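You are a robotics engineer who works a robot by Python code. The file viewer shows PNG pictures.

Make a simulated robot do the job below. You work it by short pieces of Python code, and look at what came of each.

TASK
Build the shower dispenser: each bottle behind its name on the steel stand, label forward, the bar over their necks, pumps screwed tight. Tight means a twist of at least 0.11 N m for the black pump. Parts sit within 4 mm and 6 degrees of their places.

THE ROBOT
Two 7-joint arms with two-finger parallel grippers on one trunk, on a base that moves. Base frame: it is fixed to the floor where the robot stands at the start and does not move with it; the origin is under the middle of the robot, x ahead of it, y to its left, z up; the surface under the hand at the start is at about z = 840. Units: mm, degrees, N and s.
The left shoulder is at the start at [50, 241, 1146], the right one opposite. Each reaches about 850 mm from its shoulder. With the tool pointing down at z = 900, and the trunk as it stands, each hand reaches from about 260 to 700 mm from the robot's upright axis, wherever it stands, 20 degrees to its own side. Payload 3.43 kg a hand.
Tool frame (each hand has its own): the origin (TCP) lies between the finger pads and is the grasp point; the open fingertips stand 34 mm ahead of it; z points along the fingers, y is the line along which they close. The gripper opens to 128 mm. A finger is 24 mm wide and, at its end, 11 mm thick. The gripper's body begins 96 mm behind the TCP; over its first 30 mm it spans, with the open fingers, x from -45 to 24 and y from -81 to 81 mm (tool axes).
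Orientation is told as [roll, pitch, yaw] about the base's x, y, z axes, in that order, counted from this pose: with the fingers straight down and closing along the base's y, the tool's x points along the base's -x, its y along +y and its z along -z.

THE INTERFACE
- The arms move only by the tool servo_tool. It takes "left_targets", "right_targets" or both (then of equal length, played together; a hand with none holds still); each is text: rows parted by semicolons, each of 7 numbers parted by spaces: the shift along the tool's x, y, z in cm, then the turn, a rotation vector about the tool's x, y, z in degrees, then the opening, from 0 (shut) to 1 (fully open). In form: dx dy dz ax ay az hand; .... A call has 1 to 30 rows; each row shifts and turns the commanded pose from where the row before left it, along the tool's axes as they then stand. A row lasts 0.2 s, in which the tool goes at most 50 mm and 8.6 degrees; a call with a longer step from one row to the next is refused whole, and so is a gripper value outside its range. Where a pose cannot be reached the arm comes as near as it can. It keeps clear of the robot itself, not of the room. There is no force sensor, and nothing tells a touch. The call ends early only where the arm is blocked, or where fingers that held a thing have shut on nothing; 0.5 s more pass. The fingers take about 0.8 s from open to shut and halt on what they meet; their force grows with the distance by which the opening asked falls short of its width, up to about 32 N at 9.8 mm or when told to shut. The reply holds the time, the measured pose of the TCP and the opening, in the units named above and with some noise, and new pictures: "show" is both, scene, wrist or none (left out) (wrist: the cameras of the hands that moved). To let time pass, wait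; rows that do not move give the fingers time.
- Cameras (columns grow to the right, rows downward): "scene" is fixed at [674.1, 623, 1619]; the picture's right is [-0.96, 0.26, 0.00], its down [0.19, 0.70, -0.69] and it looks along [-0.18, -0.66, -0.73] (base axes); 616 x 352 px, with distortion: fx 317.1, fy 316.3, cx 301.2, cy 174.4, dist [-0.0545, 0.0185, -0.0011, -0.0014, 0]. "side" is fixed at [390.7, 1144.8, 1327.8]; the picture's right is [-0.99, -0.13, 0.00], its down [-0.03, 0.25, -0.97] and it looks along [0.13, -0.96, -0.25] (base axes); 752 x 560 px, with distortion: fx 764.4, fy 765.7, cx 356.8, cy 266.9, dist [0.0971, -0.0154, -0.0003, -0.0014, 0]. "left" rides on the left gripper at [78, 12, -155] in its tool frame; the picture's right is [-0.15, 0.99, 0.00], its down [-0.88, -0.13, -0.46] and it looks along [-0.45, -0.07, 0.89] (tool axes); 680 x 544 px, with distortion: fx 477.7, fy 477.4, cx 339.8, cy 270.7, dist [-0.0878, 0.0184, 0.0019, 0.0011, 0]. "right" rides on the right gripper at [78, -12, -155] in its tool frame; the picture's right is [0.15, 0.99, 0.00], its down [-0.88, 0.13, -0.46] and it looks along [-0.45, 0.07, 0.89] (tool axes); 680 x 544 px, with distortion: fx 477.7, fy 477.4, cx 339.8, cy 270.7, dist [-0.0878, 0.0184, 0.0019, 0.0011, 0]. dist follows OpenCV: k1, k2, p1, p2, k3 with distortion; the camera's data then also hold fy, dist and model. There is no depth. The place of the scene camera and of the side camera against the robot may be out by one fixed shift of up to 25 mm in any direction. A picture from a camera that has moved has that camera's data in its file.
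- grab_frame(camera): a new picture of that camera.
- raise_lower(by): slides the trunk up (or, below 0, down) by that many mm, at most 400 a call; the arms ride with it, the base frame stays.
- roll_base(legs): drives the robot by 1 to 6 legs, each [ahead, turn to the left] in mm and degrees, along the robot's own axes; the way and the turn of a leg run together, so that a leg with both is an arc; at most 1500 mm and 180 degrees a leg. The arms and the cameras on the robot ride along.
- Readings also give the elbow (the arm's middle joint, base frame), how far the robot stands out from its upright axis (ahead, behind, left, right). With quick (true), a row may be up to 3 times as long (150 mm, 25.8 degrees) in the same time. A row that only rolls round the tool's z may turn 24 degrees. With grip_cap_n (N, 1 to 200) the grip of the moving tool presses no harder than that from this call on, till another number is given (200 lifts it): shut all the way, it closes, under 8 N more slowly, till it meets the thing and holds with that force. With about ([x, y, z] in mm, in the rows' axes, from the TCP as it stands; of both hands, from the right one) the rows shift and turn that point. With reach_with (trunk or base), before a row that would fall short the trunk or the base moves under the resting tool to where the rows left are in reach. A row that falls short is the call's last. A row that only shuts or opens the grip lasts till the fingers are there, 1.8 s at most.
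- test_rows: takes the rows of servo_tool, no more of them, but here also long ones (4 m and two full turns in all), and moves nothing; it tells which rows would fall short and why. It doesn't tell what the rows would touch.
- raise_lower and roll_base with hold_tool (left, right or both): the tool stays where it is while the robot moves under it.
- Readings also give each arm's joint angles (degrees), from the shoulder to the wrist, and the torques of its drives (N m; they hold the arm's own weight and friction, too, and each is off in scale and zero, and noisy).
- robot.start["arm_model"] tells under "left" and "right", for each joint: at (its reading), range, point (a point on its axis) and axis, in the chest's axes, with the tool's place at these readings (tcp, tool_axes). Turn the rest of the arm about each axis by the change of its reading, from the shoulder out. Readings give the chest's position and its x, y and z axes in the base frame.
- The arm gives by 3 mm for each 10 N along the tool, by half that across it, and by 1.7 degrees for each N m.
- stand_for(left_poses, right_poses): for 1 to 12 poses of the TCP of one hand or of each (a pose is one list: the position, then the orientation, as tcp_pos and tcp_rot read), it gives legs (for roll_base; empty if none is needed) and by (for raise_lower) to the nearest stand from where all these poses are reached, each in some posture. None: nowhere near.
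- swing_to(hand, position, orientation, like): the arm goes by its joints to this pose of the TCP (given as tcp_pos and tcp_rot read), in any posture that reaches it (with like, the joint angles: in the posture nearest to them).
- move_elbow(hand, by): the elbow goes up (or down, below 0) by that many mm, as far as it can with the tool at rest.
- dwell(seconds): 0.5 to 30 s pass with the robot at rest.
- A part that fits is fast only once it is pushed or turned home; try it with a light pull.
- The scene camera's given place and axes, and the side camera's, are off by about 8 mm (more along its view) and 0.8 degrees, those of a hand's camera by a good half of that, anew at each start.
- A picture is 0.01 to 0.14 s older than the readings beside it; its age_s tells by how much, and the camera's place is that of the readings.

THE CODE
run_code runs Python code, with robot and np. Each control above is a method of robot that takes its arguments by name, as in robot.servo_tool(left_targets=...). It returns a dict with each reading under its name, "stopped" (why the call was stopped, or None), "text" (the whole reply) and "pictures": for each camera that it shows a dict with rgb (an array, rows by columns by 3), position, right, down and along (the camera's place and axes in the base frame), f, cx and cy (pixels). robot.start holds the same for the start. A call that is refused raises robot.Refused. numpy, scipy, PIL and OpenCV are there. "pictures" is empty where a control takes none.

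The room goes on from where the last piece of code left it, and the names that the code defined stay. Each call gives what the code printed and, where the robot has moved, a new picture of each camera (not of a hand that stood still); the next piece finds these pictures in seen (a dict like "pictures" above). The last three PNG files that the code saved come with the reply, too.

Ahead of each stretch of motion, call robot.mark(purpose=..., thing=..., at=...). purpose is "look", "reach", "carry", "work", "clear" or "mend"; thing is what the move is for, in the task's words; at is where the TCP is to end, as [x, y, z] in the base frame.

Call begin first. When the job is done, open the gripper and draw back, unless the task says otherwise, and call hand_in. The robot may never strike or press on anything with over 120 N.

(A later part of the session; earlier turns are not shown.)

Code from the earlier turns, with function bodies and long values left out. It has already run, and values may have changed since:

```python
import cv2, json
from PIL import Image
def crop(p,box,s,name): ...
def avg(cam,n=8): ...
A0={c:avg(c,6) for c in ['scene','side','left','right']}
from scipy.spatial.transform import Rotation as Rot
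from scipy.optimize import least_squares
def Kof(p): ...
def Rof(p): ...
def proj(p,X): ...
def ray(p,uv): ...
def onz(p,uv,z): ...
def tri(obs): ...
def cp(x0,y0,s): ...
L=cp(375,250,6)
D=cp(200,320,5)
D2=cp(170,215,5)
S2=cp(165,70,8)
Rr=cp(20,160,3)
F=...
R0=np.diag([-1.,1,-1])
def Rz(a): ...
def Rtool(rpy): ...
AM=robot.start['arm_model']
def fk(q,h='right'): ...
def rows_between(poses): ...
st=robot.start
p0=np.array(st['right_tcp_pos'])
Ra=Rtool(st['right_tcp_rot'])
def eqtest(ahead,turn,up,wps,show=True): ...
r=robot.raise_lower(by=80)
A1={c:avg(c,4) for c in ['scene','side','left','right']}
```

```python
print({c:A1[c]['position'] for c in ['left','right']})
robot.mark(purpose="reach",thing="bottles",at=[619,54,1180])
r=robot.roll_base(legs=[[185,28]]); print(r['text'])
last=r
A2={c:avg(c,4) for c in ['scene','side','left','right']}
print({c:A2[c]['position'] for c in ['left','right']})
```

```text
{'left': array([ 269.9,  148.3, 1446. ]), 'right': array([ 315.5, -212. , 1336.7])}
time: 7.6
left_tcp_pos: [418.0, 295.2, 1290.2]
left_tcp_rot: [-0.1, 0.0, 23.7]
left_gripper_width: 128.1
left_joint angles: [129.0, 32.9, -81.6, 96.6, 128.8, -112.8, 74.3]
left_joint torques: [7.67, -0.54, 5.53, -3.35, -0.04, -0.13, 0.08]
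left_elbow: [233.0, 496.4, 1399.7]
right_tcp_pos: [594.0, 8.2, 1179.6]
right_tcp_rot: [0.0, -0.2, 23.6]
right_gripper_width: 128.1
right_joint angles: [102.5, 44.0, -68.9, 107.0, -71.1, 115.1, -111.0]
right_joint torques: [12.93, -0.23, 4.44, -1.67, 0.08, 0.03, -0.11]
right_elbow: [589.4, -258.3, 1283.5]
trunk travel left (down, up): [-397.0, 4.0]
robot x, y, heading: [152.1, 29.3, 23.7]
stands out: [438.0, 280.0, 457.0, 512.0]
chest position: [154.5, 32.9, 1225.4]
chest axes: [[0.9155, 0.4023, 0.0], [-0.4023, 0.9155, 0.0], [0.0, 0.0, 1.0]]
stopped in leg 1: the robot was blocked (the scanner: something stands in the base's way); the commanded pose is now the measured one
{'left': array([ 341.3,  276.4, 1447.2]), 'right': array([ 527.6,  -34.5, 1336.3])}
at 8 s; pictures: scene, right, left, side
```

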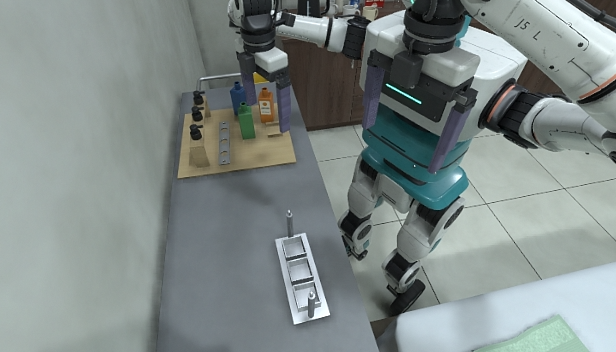

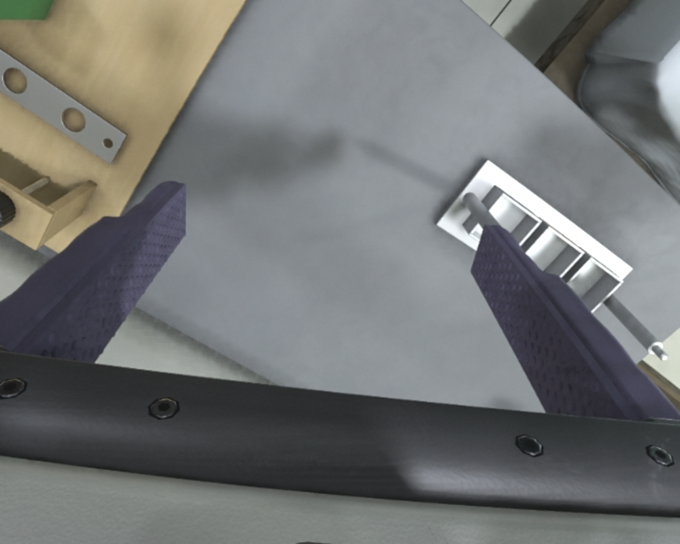

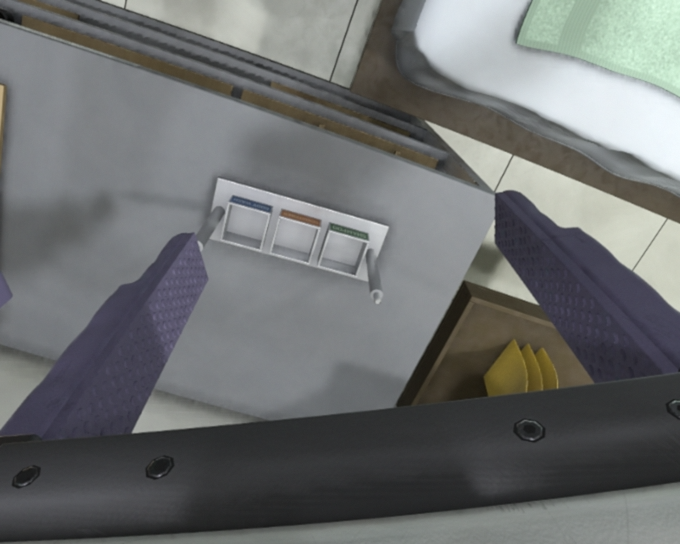

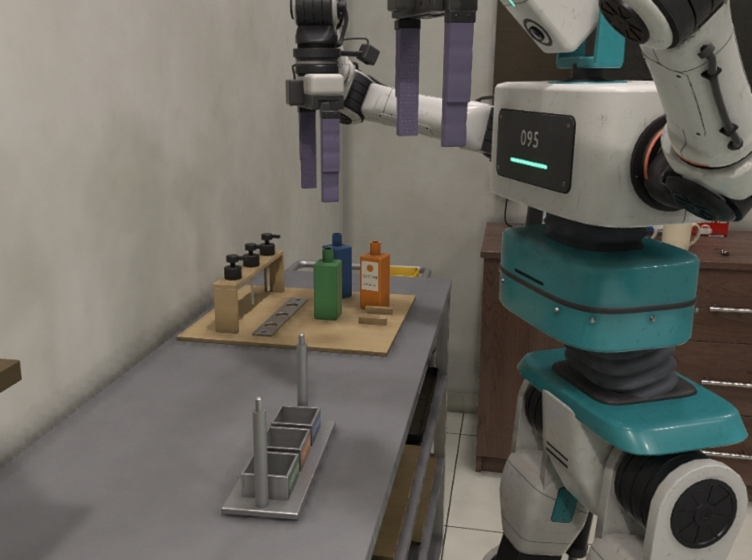

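```python
crop(A2['left'],(190,165,400,315),6,'a.png')
crop(A2['right'],(425,145,680,375),5,'b.png')
crop(A2['right'],(0,0,200,270),4,'c.png')
```

```text
at 8 s; pictures: a.png, b.png, c.png
```

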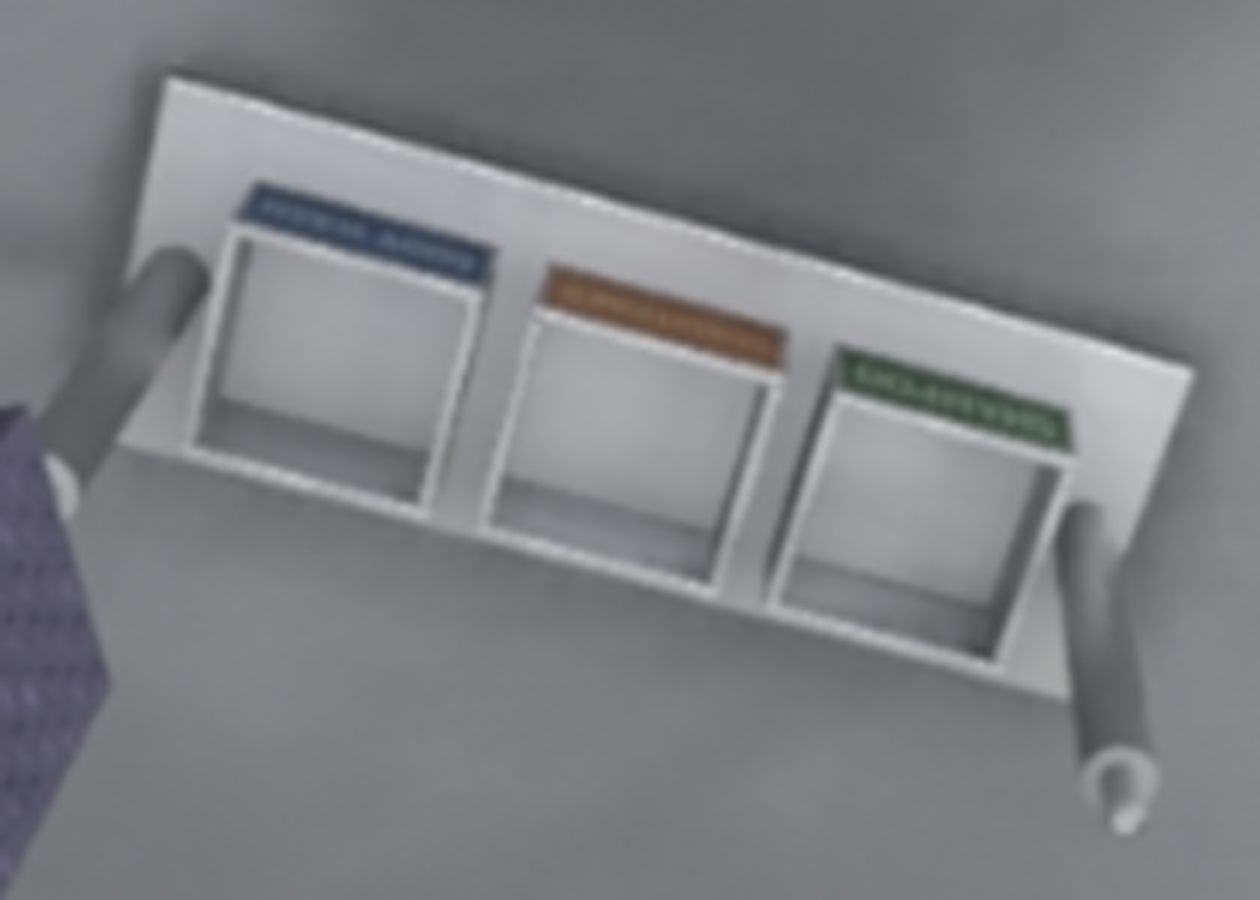

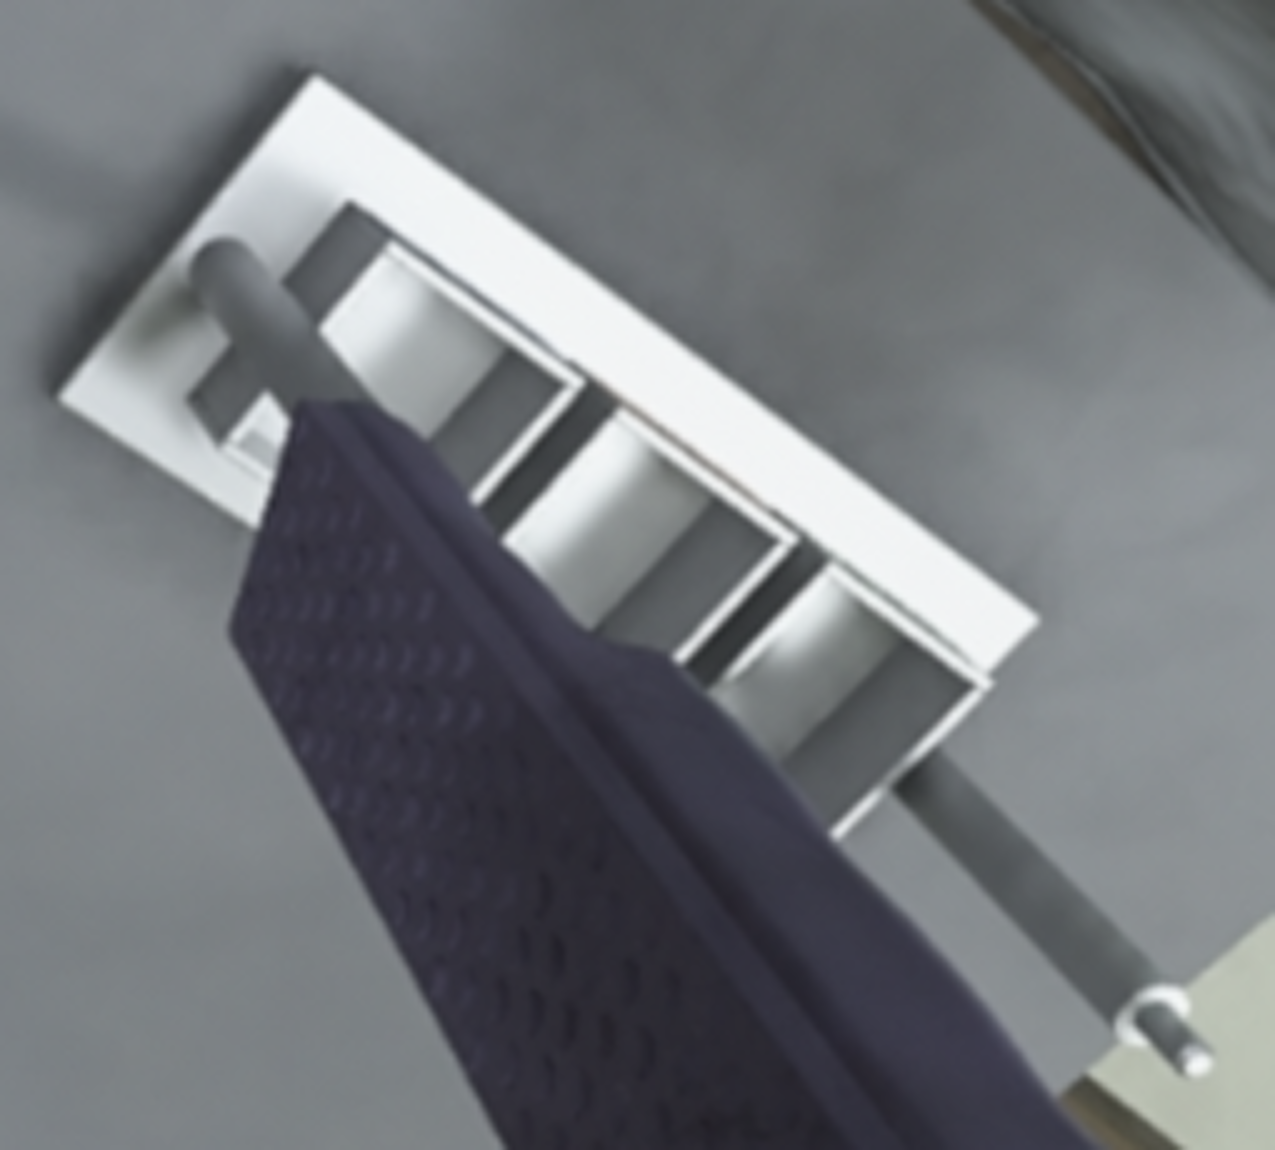

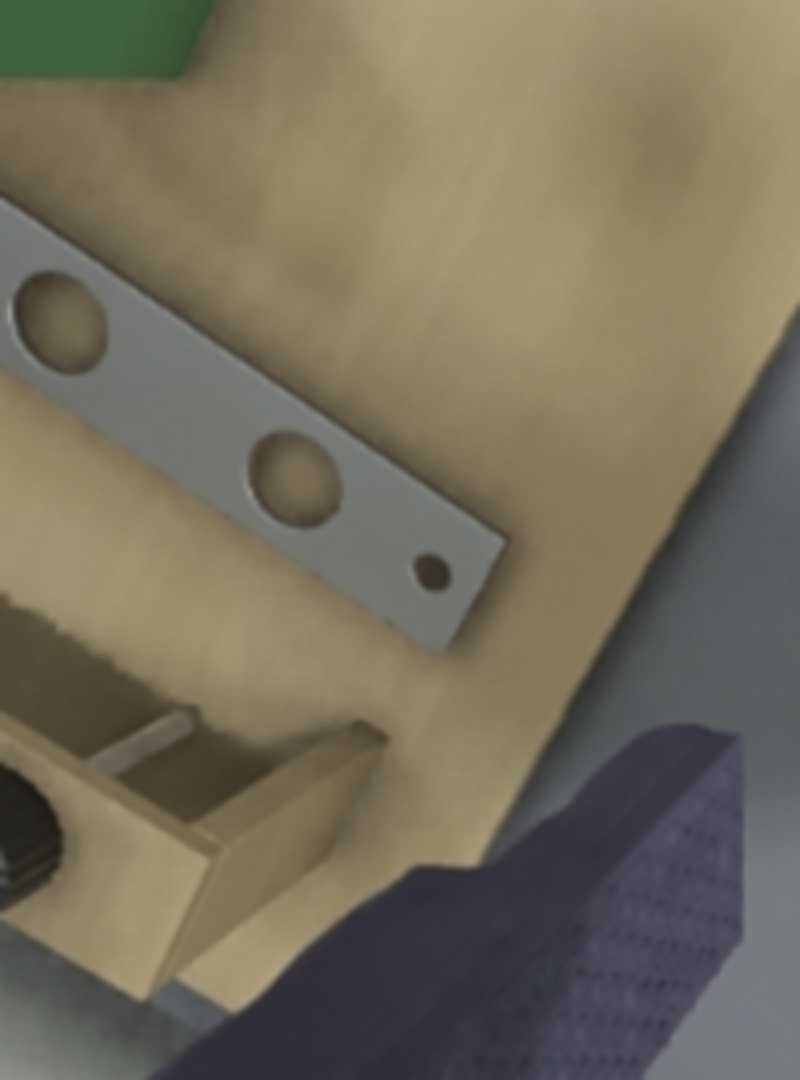

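```python
crop(A1['left'],(370,225,530,345),6,'a.png')
crop(A1['right'],(55,140,410,400),4,'b.png')
crop(A1['left'],(0,235,230,440),5,'c.png')
```

```text
at 8 s; pictures: a.png, b.png, c.png
```

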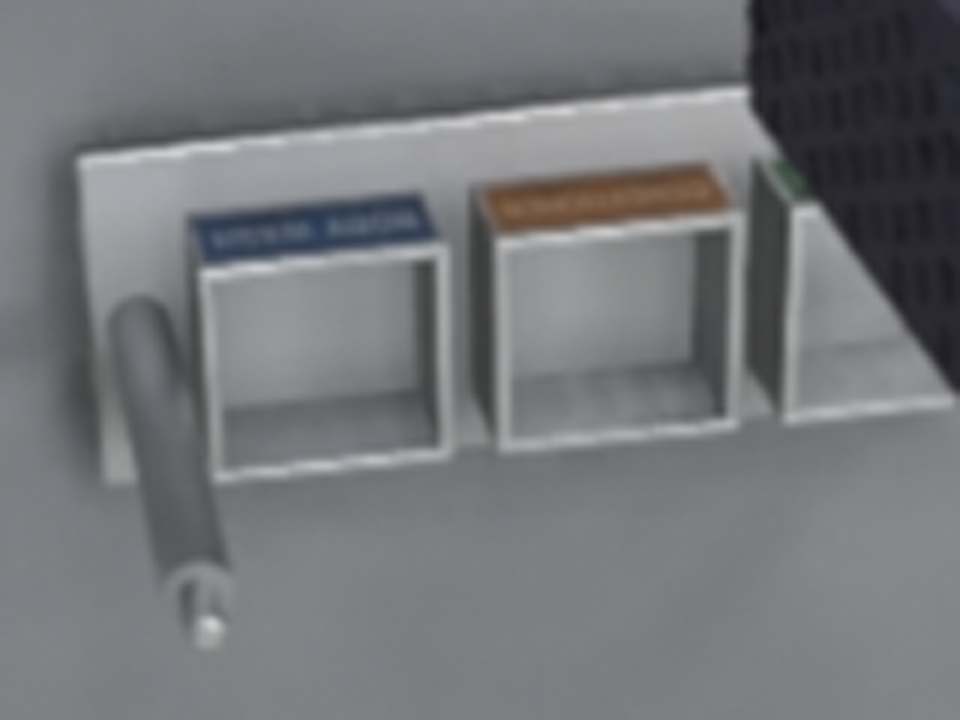

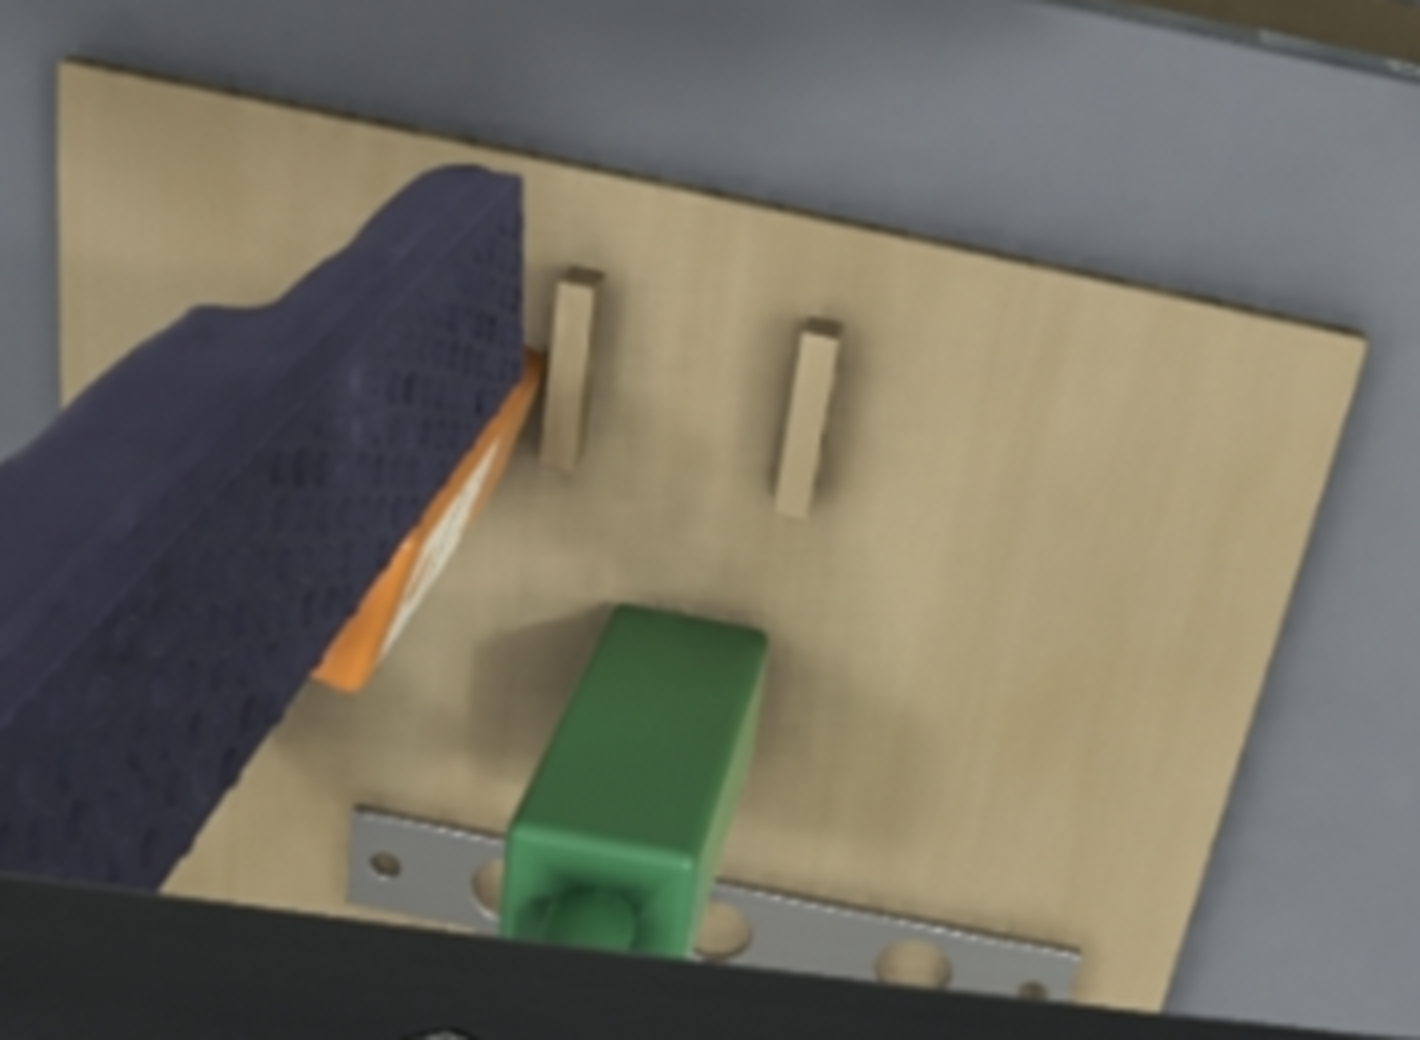

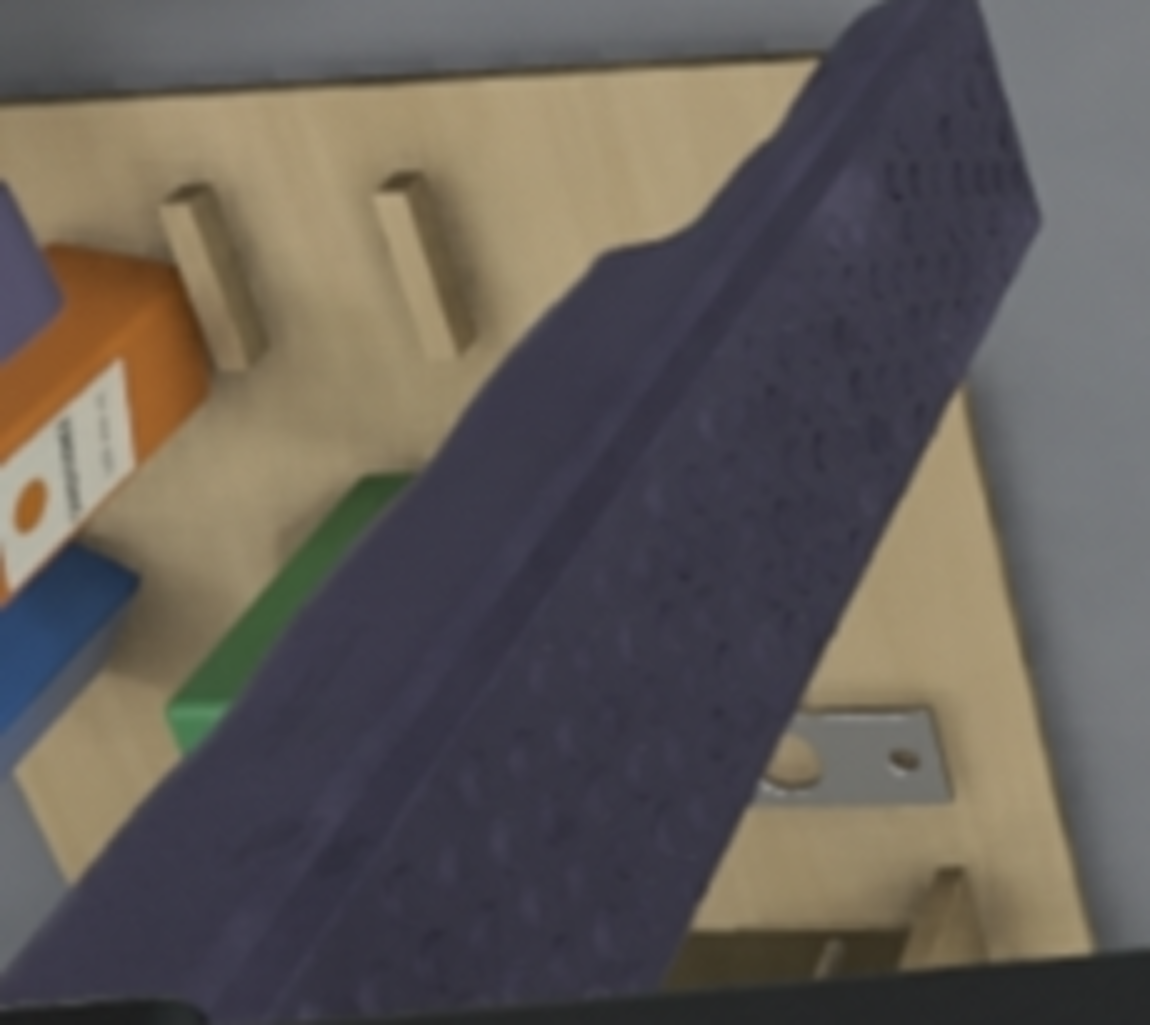

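```python
def mountR(sg):
    az=np.radians(8.4)*sg; t=np.radians(27.05)
    al=np.array([-np.sin(t)*np.cos(az),np.sin(t)*np.sin(az),np.cos(t)]); ri=np.array([np.sin(az),np.cos(az),0]); return np.array([ri,np.cross(al,ri),al]).T
MNT={'right':(np.array([78,-12.3,-155.4]),mountR(1)),'left':(np.array([78,12.3,-155.4]),mountR(-1))}
V={}
def addview(name,cam,p):
    v=dict(cam=cam,p=p)
    if cam in MNT:
        Rt=Rof(p)@MNT[cam][1].T; v['R']=Rt; v['t']=p['position']-Rt@MNT[cam][0]
    V[name]=v
addview('scene','scene',A0['scene']);addview('side','side',A0['side'])
for i,A in enumerate([A0,A1,A2]):
    addview('L%d'%i,'left',A['left']);addview('R%d'%i,'right',A['right'])
OB={}
def ob(view,f,d,sig=0.6):
    for k,xy in d.items(): OB.setdefault(k,{})[view]=(np.array(f(*xy)),sig)
for k,v in F.items():
    for c,uv in v.items(): OB.setdefault(k,{})[{'left':'L0','right':'R0'}.get(c,c)]=(np.array(uv),0.6)
ob('L2',cp(190,165,6),dict(plFR=(168,76),plFL=(1195,371),p1FR=(232,217),p1FL=(483,288),p1BL=(428,521),p1BR=(184,455),p2FR=(532,303),p2FL=(786,372),p2BL=(718,598),p2BR=(478,533),p3FR=(832,388),p3FL=(1079,456),p3BL=(1002,673),p3BR=(766,611),postL=(1124,820),shL=(1119,780)))
ob('R2',cp(425,145,5),dict(plFR=(315,72),plFL=(1041,621),plBR=(57,398),p1FR=(391,241),p1FL=(585,381),p1BR=(220,447),p2FR=(620,406),p2FL=(799,538),p3FR=(830,561),p3FL=(994,684),postL=(1196,1062),shL=(1153,1014)))
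ob('R2',cp(0,0,4),dict(barFL=(506,543),barBL=(441,656),hL=(431,572),h3=(294,479),h2=(60,322),rackFL=(215,857),rackBL=(145,1001)))
ob('L1',cp(370,225,6),dict(plFR=(78,156),plBR=(106,484),p1FR=(198,267),p1FL=(447,239),p1BL=(452,459),p1BR=(210,483),p2FR=(493,235),p2FL=(741,208),p2BL=(737,428),p2BR=(498,453),p3FR=(788,204),p3BR=(783,424),postR=(209,631),shR=(197,595)))
ob('L0',L,dict(p1BR=(232,527),p2FR=(552,260),p2BL=(816,467),p2BR=(552,495),p3FR=(882,226),p3BR=(870,463),plBR=(110,520),shR=(222,688)))
ob('R1',cp(55,140,4),dict(bdFR=(59,64),bdFL=(1367,341),barFR=(355,810),barBR=(347,903),barFL=(1081,955),hR=(385,864),h3=(913,968),k1=(837,338),k2=(806,518),k3=(597,286),k4=(804,332)))
ob('R0',Rr,dict(k1=(701,286),k2=(676,437),k4=(669,281)))
ob('L1',cp(0,235,5),dict(barFL=(927,711),barBL=(953,802),hL=(903,761),k1=(404,192),k2=(459,358),k3=(190,203),k4=(374,194)))
ob('side',D2,dict(hL=(467,581),h3=(505,547),h2=(560,495),h1=(610,449),hR=(640,421),rackFL=(333,352),rackBL=(218,346),rackFR=(567,178)))
ob('scene',S2,dict(hL=(474,729),h3=(474,667),h2=(474,568),h1=(474,478),hR=(472,427)))
ob('side',D,dict(shL=(297,458),shR=(510,125)))
TIPS={'right':[((1,-1),(185.2,183.6)),((-1,-1),(185.4,234)),((1,1),(484.5,225.2)),((-1,1),(470.2,271))],
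      'left':[((1,-1),(194.2,232.8)),((-1,-1),(208.1,278.7))]}
CAL={c:np.zeros(6) for c in ['scene','side','left','right']}; DV={}; PT={}
def rv(v): return Rot.from_rotvec(np.radians(v)).as_matrix()
def camof(v,cal,dv=None):
    p=dict(v['p']); c=v['cam']
    if c in MNT:
        t,R=v['t'],v['R']
        if dv is not None: t=t+dv[:3]; R=rv(dv[3:])@R
        pos=t+R@(MNT[c][0]+cal[:3]); M=R@MNT[c][1]@rv(cal[3:])
    else:
        pos=p['position']+cal[:3]; M=Rof(p)@rv(cal[3:])
    p.update(position=pos,right=M[:,0],down=M[:,1],along=M[:,2]); return p
def C(name): return camof(V[name],CAL[V[name]['cam']],DV.get(name))
def toolcam(c,cal=None,p=None):
    return camof(dict(cam=c,p=p or A0[c],t=np.zeros(3),R=np.eye(3)),CAL[c] if cal is None else cal)
LEVEL=[['plFR','plFL','plBL','plBR'],['p1FR','p1FL','p1BL','p1BR','p2FR','p2FL','p2BL','p2BR','p3FR','p3FL','p3BL','p3BR'],['postL','postR'],['shL','shR'],['bdFR','bdFL','bdBL'],['barFL','barBL','barFR','barBR','hL','hR','h1','h2','h3'],['gN','oN','bN'],['pu1','pu2','pu3'],['rackFL','rackBL','rackFR']]
def BA(verbose=True):
    global TW
    names=[k for k in OB if len(OB[k])>=2]; used=sorted({v for k in names for v in OB[k]}); hv=[v for v in used if V[v]['cam'] in MNT]; cams=list(CAL)
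    X0=[PT[k] if k in PT else tri([(C(v),o[0]) for v,o in OB[k].items()])[0] for k in names]
    x0=np.r_[np.concatenate([CAL[c] for c in cams]),np.concatenate([DV.get(v,np.zeros(6)) for v in hv]),np.ravel(X0),10.]
    idx={v:[i for i,k in enumerate(names) if v in OB[k]] for v in used}
    uv={v:np.array([OB[names[i]][v][0] for i in idx[v]]) for v in used}; sg={v:np.array([OB[names[i]][v][1] for i in idx[v]])[:,None] for v in used}
    def un(x):
        return {c:x[6*i:6*i+6] for i,c in enumerate(cams)},{v:x[24+6*i:30+6*i] for i,v in enumerate(hv)},x[24+6*len(hv):-1].reshape(-1,3),x[-1]
    def res(x):
        cal,dv,X,w=un(x); o=[]
        for v in used: o.append(((proj(camof(V[v],cal[V[v]['cam']],dv.get(v)),X[idx[v]])-uv[v])/sg[v]).ravel())
        for c in cams: o.append(cal[c]/(np.array([3,3,3,.4,.4,.4]) if c in MNT else np.array([15,15,15,.7,.7,.7])))
        for v in hv: o.append(dv[v]/np.array([.7,.7,.7,.07,.07,.07]))
        for c,l in TIPS.items():
            o.append(((proj(toolcam(c,cal[c]),[[s[0]*w,s[1]*64,34] for s,_ in l])-np.array([u for _,u in l]))/1.5).ravel())
        for g in LEVEL:
            z=np.array([X[names.index(k),2] for k in g if k in names]); o.append((z-z.mean())/.3)
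        return np.concatenate(o)
    s=least_squares(res,x0,loss='soft_l1',f_scale=2,x_scale='jac',max_nfev=25)
    cal,dv,X,TW=un(s.x); CAL.update(cal); DV.update(dv); PT.update(dict(zip(names,X)))
    sd=np.sqrt(np.diag(np.linalg.inv(s.jac.T@s.jac))); _,_,SX,_=un(sd)
    if verbose:
        for i,c in enumerate(cams): print(c,CAL[c][:3],np.round(CAL[c][3:],2).tolist(),'sd',sd[6*i:6*i+3])
        print('tipw',TW,'rms',{v:round(float(np.sqrt(np.mean((proj(C(v),X[idx[v]])-uv[v])**2))),2) for v in used})
        for c,l in TIPS.items(): print(c,(proj(toolcam(c),[[s_[0]*TW,s_[1]*64,34] for s_,_ in l])-np.array([u for _,u in l])).ravel())
    return dict(zip(names,SX))
SX=BA()
for k in PT: print(k,PT[k],SX[k])
```

```text
scene [ 3.4 11.2 -7. ] [-0.61, -0.49, 0.26] sd [4.4 3.  5. ]
side [-5.8 12.2  3. ] [0.09, -0.06, -0.04] sd [3.3 4.4 3.5]
left [ 1.  -4.  -0.1] [0.31, 0.35, -0.25] sd [0.9 0.9 1.3]
right [-1.7  2.5 -2.3] [0.2, 0.24, 0.2] sd [0.8 0.8 0.9]
tipw 11.36170798420386 rms {'L0': 0.16, 'L1': 0.26, 'L2': 0.3, 'R0': 0.17, 'R1': 0.14, 'R2': 0.2, 'scene': 0.23, 'side': 0.32}
right [ 0.7  0.5  0.1  0.  -0.3 -0.3  0.3  0.1]
left [-0.3  0.  -0.6  0.4]
postR [590.8 176.8 976.2] [1.4 1.1 1.7]
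postL [596.1 388.8 976.3] [1.5 1.6 1.7]
plFR [546.2 166.4 844.4] [1.4 1.1 2. ]
plFL [551.7 400.9 844.5] [1.6 1.7 2. ]
plBL [639.9 399.5 844.4] [1.8 1.9 2. ]
p1FR [563.4 189.5 874.5] [1.4 1.1 1.8]
p1FL [564.6 244.6 874.5] [1.4 1.2 1.8]
p1BL [620.2 243.7 874.5] [1.6 1.3 1.8]
p2FL [566.  310.8 874.5] [1.5 1.4 1.8]
p3FL [567.6 376.8 874.7] [1.6 1.6 1.9]
p3BL [623.  376.1 874.5] [1.7 1.7 1.8]
bdFL [ 499.8 -116.2  842.9] [1.3 1.1 2.1]
bdFR [ 469.4 -475.5  842.9] [1.7 2.3 2.1]
bdBL [ 896.8 -149.5  842.9] [2.9 3.9 2.1]
gN [ 635.8 -300.8  985.9] [2.1 4.9 2.3]
oN [ 548.2 -371.9  985.9] [2.1 5.4 2.3]
bN [ 639.4 -441.7  985.9] [2.4 5.7 2.3]
barFL [ 721.  -166.8  848.8] [1.9 1.5 2. ]
barBL [ 758.  -170.6  848.8] [2.  1.6 2. ]
barFR [ 697.5 -401.7  848.8] [2.3 2.2 2.1]
barBR [ 735.  -406.2  848.9] [2.5 2.3 2.1]
pu1 [ 806.2 -220.   985.1] [2.5 4.5 2.3]
pu2 [ 797.9 -321.9  985.1] [2.6 5.  2.3]
pu3 [ 789.3 -420.   985.1] [2.7 5.5 2.3]
p1BR [618.8 188.2 874.6] [1.5 1.2 1.8]
p2FR [564.6 255.2 874.5] [1.4 1.2 1.8]
p2BL [621.9 309.7 874.5] [1.7 1.5 1.8]
p2BR [620.7 254.6 874.5] [1.6 1.4 1.8]
p3FR [566.2 321.2 874.5] [1.5 1.4 1.8]
p3BR [622.4 320.7 874.5] [1.7 1.5 1.8]
shL [595.9 389.1 960.6] [1.5 1.6 1.7]
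plBR [634.4 164.2 844.4] [1.7 1.2 2. ]
hL [ 738.8 -181.2  848.9] [1.9 1.6 2. ]
h3 [ 734.3 -220.9  848.9] [2.  1.7 2. ]
h2 [ 727.8 -287.1  848.9] [2.  2.1 2.1]
rackFL [ 786.9 -174.6  939.7] [2.  1.6 2. ]
rackBL [ 831.8 -178.8  939.7] [2.3 1.7 2. ]
shR [591.7 176.2 960.6] [1.5 1.1 1.7]
hR [ 717.6 -393.   848.9] [2.4 2.2 2.1]
k1 [ 513.6 -260.1  857.9] [1.7 1.3 2.8]
k2 [ 569.  -264.7  858. ] [2.  1.4 2.8]
k3 [ 507.7 -325.4  858.3] [1.9 1.8 3.3]
k4 [ 513.4 -269.7  857.4] [1.7 1.4 2.9]
h1 [ 721.9 -353.2  848.9] [2.4 3.5 2.1]
at 8 s; pictures: none, as the robot has not moved
```

```python
print('bed',tri([(C('L0'),(436,118)),(C('L1'),(430,111)),(C('L2'),(352,88))]))
def eq2(ahead,turn,wps):
    h0=23.7;b0=np.array([154.5,32.9,0]);th=np.radians(turn)+1e-9
    b=b0+Rz(h0)@np.array([ahead*np.sin(th)/th,ahead*(1-np.cos(th))/th,0])
    poses=[(np.array(last['right_tcp_pos']),Rtool(last['right_tcp_rot']),1)]
    for x,y,z,yaw in wps: poses.append((b0+Rz(-turn)@(np.array([x,y,z])-b),Rtool([0,0,yaw-turn]),1))
    return robot.test_rows(right_targets=rows_between(poses))['text'].replace('\n',' | ')[:200]
for ahead,turn in [(0,0),(-20,11)]:
    print(ahead,turn)
    print('  pump3',eq2(ahead,turn,[(700,-200,1100,-50),(789,-420,1060,-95),(789,-420,985,-95),(789,-420,1100,-95),(740,-50,1130,-95),(595,349,1135,-90),(595,349,1020,-90)]))
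    print('  pump3b',eq2(ahead,turn,[(700,-200,1100,-50),(789,-420,1060,-185),(789,-420,985,-185),(789,-420,1100,-185),(740,-50,1130,-95),(595,349,1135,30),(595,349,1020,30)]))
    print('  orange',eq2(ahead,turn,[(680,-200,1100,-80),(548,-372,1060,-200),(548,-372,950,-200),(548,-372,1100,-200),(700,-200,1100,-150),(700,50,1100,-110),(593,283,1100,-90),(593,283,950,-90)]))
    print('  orange straight',eq2(ahead,turn,[(640,-200,1100,-80),(548,-372,1060,-200),(548,-372,950,-200),(548,-372,1050,-200),(600,-200,1050,-150),(640,50,1050,-110),(593,283,1050,-90),(593,283,950,-90)]))
    print('  bar',eq2(ahead,turn,[(728,-287,1060,-95),(728,-287,878,-95),(728,-287,1050,-95),(700,50,1060,-90),(593,283,1060,-90),(593,283,1000,-90)]))
print(robot.stand_for(right_poses=[[789,-420,1090,0,0,-90],[595,349,1135,0,0,-90]])['text'])
```

```text
bed (array([442.8, 322.3, 372.3]), [array([ 1.5, -2.7]), array([ 0.9, -1.3]), array([-3.5,  2.8])])
0 0
  pump3 right hand would fall short: row 6, 7 (row 6: the arm would meet the robot's body; short by 30.0 mm and 0.0 degrees; no clear posture reaches the last pose from here; it does with the base 100.0 mm ah
  pump3b right hand would fall short: row 6, 7 (row 6: the arm would meet the robot's body; short by 30.0 mm and 9.0 degrees; no clear posture reaches the last pose from here; it does with the base 100.0 mm ah
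  orange every row is in reach
  orange straight every row is in reach
  bar every row is in reach
-20 11
  pump3 every row is in reach
  pump3b every row is in reach
  orange every row is in reach
  orange straight every row is in reach
  bar every row is in reach
legs: [[0.0, 45.0], [-106.1, 0.0], [0.0, 15.0]]
by: 0.0
at 8 s; pictures: scene, side
```

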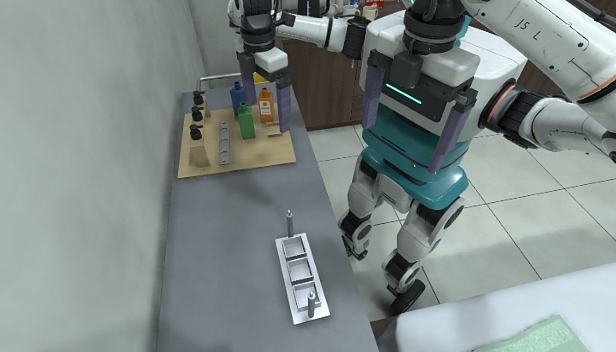

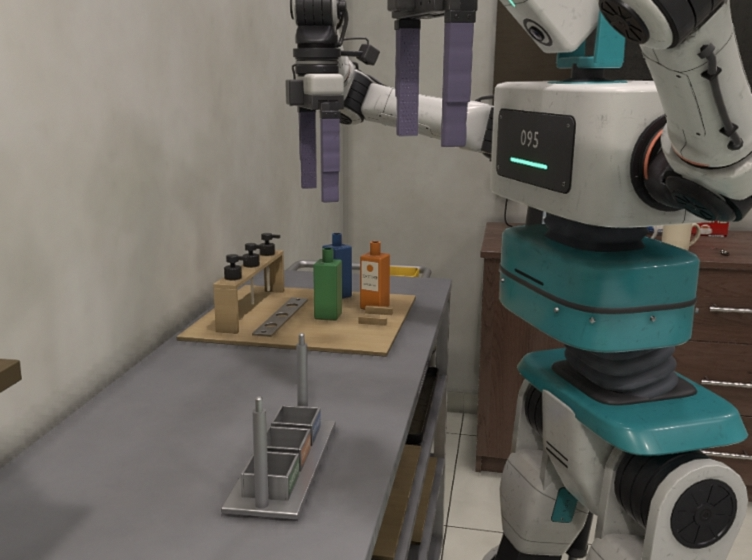

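```python
robot.mark(purpose="reach",thing="steel stand and bottles",at=[573,83,1180])
r=robot.roll_base(legs=[[-20,11]]); print(r['text'])
last=r
A3={c:avg(c,4) for c in ['left','right']}
addview('L3','left',A3['left']);addview('R3','right',A3['right'])
print(V['R3']['t'],V['L3']['t'])
```

```text
time: 9.3
left_tcp_pos: [345.6, 331.8, 1290.6]
left_tcp_rot: [0.0, 0.0, 34.8]
left_gripper_width: 128.1
left_joint angles: [129.0, 33.0, -81.6, 96.7, 128.8, -112.8, 74.4]
left_joint torques: [8.16, -0.75, 5.77, -3.14, 0.0, -0.08, 0.05]
left_elbow: [125.4, 495.9, 1400.2]
right_tcp_pos: [573.4, 83.6, 1181.0]
right_tcp_rot: [0.1, -0.1, 34.6]
right_gripper_width: 128.1
right_joint angles: [102.4, 43.9, -68.8, 106.9, -71.1, 115.1, -111.0]
right_joint torques: [13.19, -0.33, 4.16, -2.0, 0.03, 0.09, -0.14]
right_elbow: [618.7, -183.5, 1285.5]
trunk travel left (down, up): [-397.0, 4.0]
robot x, y, heading: [139.1, 23.9, 34.6]
stands out: [438.0, 280.0, 457.0, 512.0]
chest position: [138.1, 22.8, 1224.9]
chest axes: [[0.8222, 0.5692, -0.0001], [-0.5692, 0.8222, 0.0001], [0.0001, 0.0, 1.0]]
[ 574.    83.5 1181.7] [ 344.1  332.4 1291.5]
at 9 s; pictures: scene, right, left, side
```

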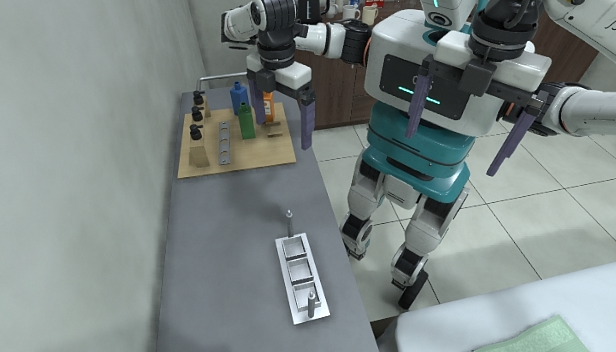

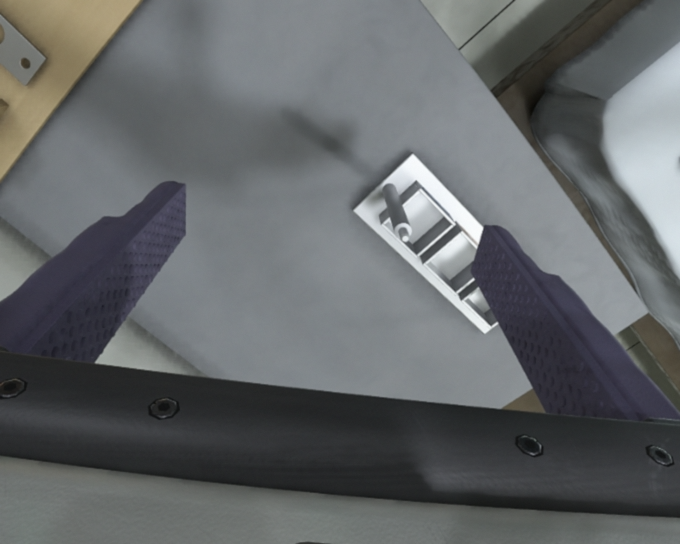

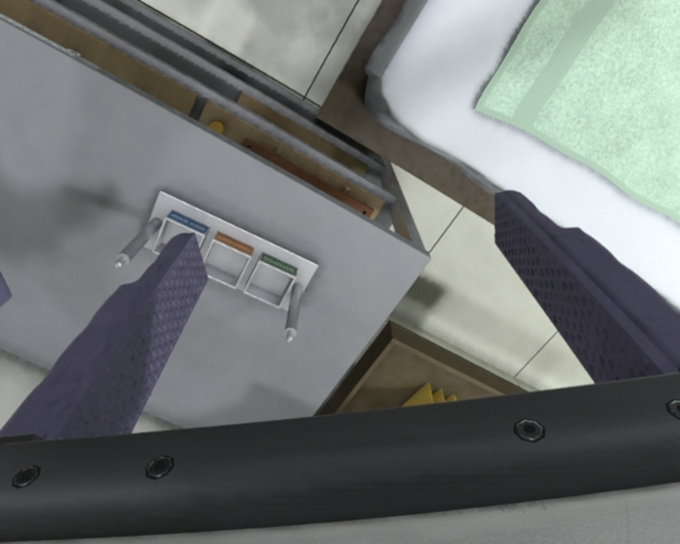

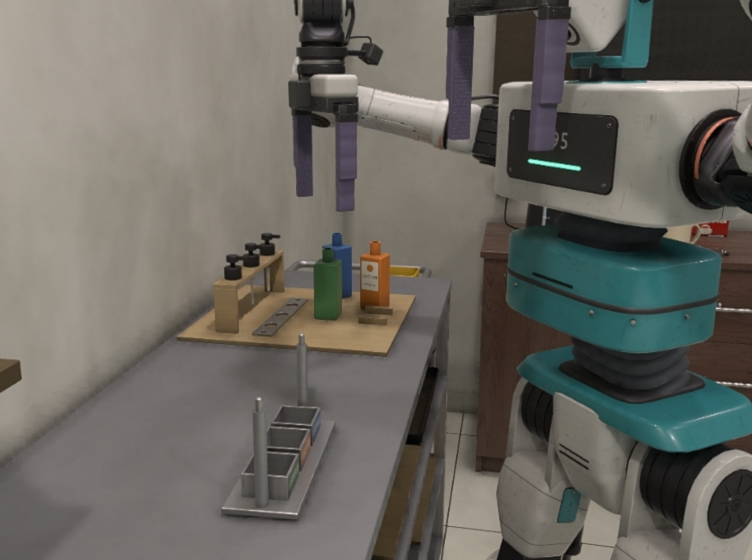

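```python
from scipy.ndimage import map_coordinates, gaussian_filter
def seg(a,b,n=10,m=.1):
    a=np.array(a,float);b=np.array(b,float);t=np.linspace(m,1-m,n)[:,None]; return np.c_[a+(b-a)*t,np.tile((b-a)/np.linalg.norm(b-a),(n,1))]
def circ(c,r,n=24,a0=0,a1=360):
    a=np.radians(np.linspace(a0,a1,n,endpoint=False)); z=0*a
    return np.c_[np.array(c)+r*np.c_[np.cos(a),np.sin(a),z],np.c_[-np.sin(a),np.cos(a),z]]
def cylsil(a,b,r,cam,n=6,ok=None,m=.1):
    a=np.array(a,float);b=np.array(b,float);t=(b-a)/np.linalg.norm(b-a); v=cam-a; v=v-t*(v@t); d=np.linalg.norm(v); o=[np.zeros((0,6))]
    if d>r:
        v/=d; w=np.cross(t,v); c=r/d
        for s in (1,-1):
            nn=c*v+s*np.sqrt(1-c*c)*w
            if ok is None or ok(nn): o.append(seg(a+r*nn,b+r*nn,n,m))
    return np.vstack(o)
def rbox(h,c,r,cam,n=10):
    o=[];h=np.array(h,float)-r;E=np.eye(3)
    for i in range(3):
        j,k=(i+1)%3,(i+2)%3
        for sj in (1,-1):
            for sk in (1,-1):
                m=np.array(c)+sj*h[j]*E[j]+sk*h[k]*E[k]
                o.append(cylsil(m-h[i]*E[i],m+h[i]*E[i],r,cam,n*(2 if i==2 else 1),lambda nn:sj*nn[j]>=0 and sk*nn[k]>=0,.05))
    return np.vstack(o)
def place(E,t,R): return np.c_[E[:,:3]@R.T+t,E[:,3:]@R.T]
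BD=dict(w=46.,h=112.,r=3.,rn=11.,ri=8.,hn=140.)
def bottle(t,R,cam,d=None,inner=True):
    d=d or BD; c=R.T@(cam-t)
    o=[rbox([d['w']/2,d['w']/2,d['h']/2],[0,0,d['h']/2],d['r'],c),circ([0,0,d['hn']],d['rn']),cylsil([0,0,d['h']+4],[0,0,d['hn']],d['rn'],c)]
    if inner: o.append(circ([0,0,d['hn']],d['ri']))
    return place(np.vstack(o),t,R)
def findedges(p,E,R=4,thr=5,mask=None):
    if 'sm' not in p: p['sm']=gaussian_filter(p['rgb'].astype(float),(.6,.6,0))
    uv=proj(p,E[:,:3]); tg=proj(p,E[:,:3]+.1*E[:,3:])-uv; tg/=np.linalg.norm(tg,axis=1)[:,None]+1e-12; nr=np.c_[-tg[:,1],tg[:,0]]
    s=np.arange(-R-.5,R+.51,.25); prof=0
    for o in (-.8,0,.8):
        q=uv[:,None]+s[None,:,None]*nr[:,None]+o*tg[:,None]
        prof=prof+np.stack([map_coordinates(p['sm'][...,c],[q[...,1],q[...,0]],order=1,mode='nearest') for c in range(3)],-1)/3
    g=np.linalg.norm(prof[:,4:]-prof[:,:-4],axis=-1); s=s[2:-2]
    i=np.argmax(g*np.exp(-.5*(s/R)**2*.6),1); n=np.arange(len(i))
    for _ in range(4):
        i=np.clip(i,1,len(s)-2); i=i+(g[n,i+1]>g[n,i])*1-((g[n,i-1]>g[n,i])&(g[n,i+1]<=g[n,i]))*1
    H,W=p['rgb'].shape[:2]
    ok=(i>1)&(i<len(s)-2)&(g[n,i]>thr)&(uv[:,0]>2)&(uv[:,0]<W-3)&(uv[:,1]>2)&(uv[:,1]<H-3); i=np.clip(i,2,len(s)-3)
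    a,b,c=g[n,i-2],g[n,i],g[n,i+2]; off=s[i]+.5*np.clip(.5*(a-c)/(a-2*b+c-1e-9),-1,1)
    if mask is not None: ok&=~mask[np.clip(uv[:,1].astype(int),0,H-1),np.clip(uv[:,0].astype(int),0,W-1)]
    return uv+off[:,None]*nr,nr,ok
def efit(model,x0,cams,prior=None,Rs=(6,4,2.5,2,1.5),masks=None,thr=5):
    x=np.array(x0,float); xp=x.copy(); prior=np.array(prior if prior is not None else [1e3]*len(x),float)
    for R in Rs:
        lin=[]
        for j,p in enumerate(cams):
            E=model(x,p); m,nr,ok=findedges(p,E,R,thr,None if masks is None else masks[j]); u0=proj(p,E[:,:3]); J=[]
            for k in range(len(x)):
                for e in (1e-3,-1e-3):
                    y=x.copy();y[k]+=e;E2=model(y,p)
                    if len(E2)==len(E): break
                J.append(((proj(p,E2[:,:3])-u0)*nr).sum(1)/e)
            lin.append((np.array(J).T[ok],((u0-m)*nr).sum(1)[ok]))
        J=np.vstack([l[0] for l in lin]); r0=np.concatenate([l[1] for l in lin]); dx=np.zeros(len(x)); sc=max(R/4,.4)
        for it in range(20):
            w=1/(1+((r0+J@dx)/sc)**2)/.7**2; Hh=J.T@(J*w[:,None])+np.diag(1/prior**2)
            dx=np.linalg.solve(Hh,-J.T@(w*r0)-(x-xp)/prior**2)
        x+=dx
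    rr=r0+J@dx
    return x,np.sqrt(np.diag(np.linalg.inv(Hh))),(len(rr),round(float(np.median(abs(rr))),2))
def over(p,E,s=5,pad=12,box=None,col=(255,0,255)):
    uv=proj(p,E[:,:3]);H,W=p['rgb'].shape[:2]
    x0,y0,x1,y1=box or (max(0,int(uv[:,0].min())-pad),max(0,int(uv[:,1].min())-pad),min(W,int(uv[:,0].max())+pad),min(H,int(uv[:,1].max())+pad))
    c=cv2.resize(np.ascontiguousarray(p['rgb'][y0:y1,x0:x1]),None,fx=s,fy=s,interpolation=cv2.INTER_CUBIC)
    for u,v in uv: cv2.circle(c,(int(round((u-x0+.5)*s-.5)),int(round((v-y0+.5)*s-.5))),1,col,-1)
    return c
def hcat(ims,name):
    H=max(i.shape[0] for i in ims); Image.fromarray(np.hstack([np.pad(i,((0,H-i.shape[0]),(0,4),(0,0))) for i in ims])).save(name)
bm=lambda x,p:bottle(np.array(x[:3]),Rz(x[3]),p['position'],inner=p['f']==477.7)
cs=[C('scene'),C('side')]
B={}
for k,x0,ex in [('o',[548,-372,845,75],['L1']),('g',[636,-301,845,-4],['R1']),('b',[639,-442,845,50],[])]:
    x,sd,q=efit(bm,x0,cs+[C(e) for e in ex],prior=[10,10,1,15],Rs=(3,3,2,2,1.5)); B[k]=x; print(k,x,sd,q)
hcat([over(p,np.vstack([bm(x,p) for x in B.values()]),s) for p,s in zip(cs,(10,7))],'a.png')
crop(A3['right'],(345,140,510,345),5,'b.png'); crop(A3['left'],(105,180,330,350),5,'c.png')
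```

```text
o [ 547.3 -369.7  846.2   72. ] [0.2 0.5 0.4 1.1] (217, 0.41)
g [ 636.2 -301.5  843.8   -8.2] [0.2 0.2 0.3 0.5] (259, 0.21)
b [ 639.9 -445.8  844.5   44.7] [0.3 1.4 0.5 2.9] (167, 0.2)
at 9 s; pictures: a.png, b.png, c.png
```

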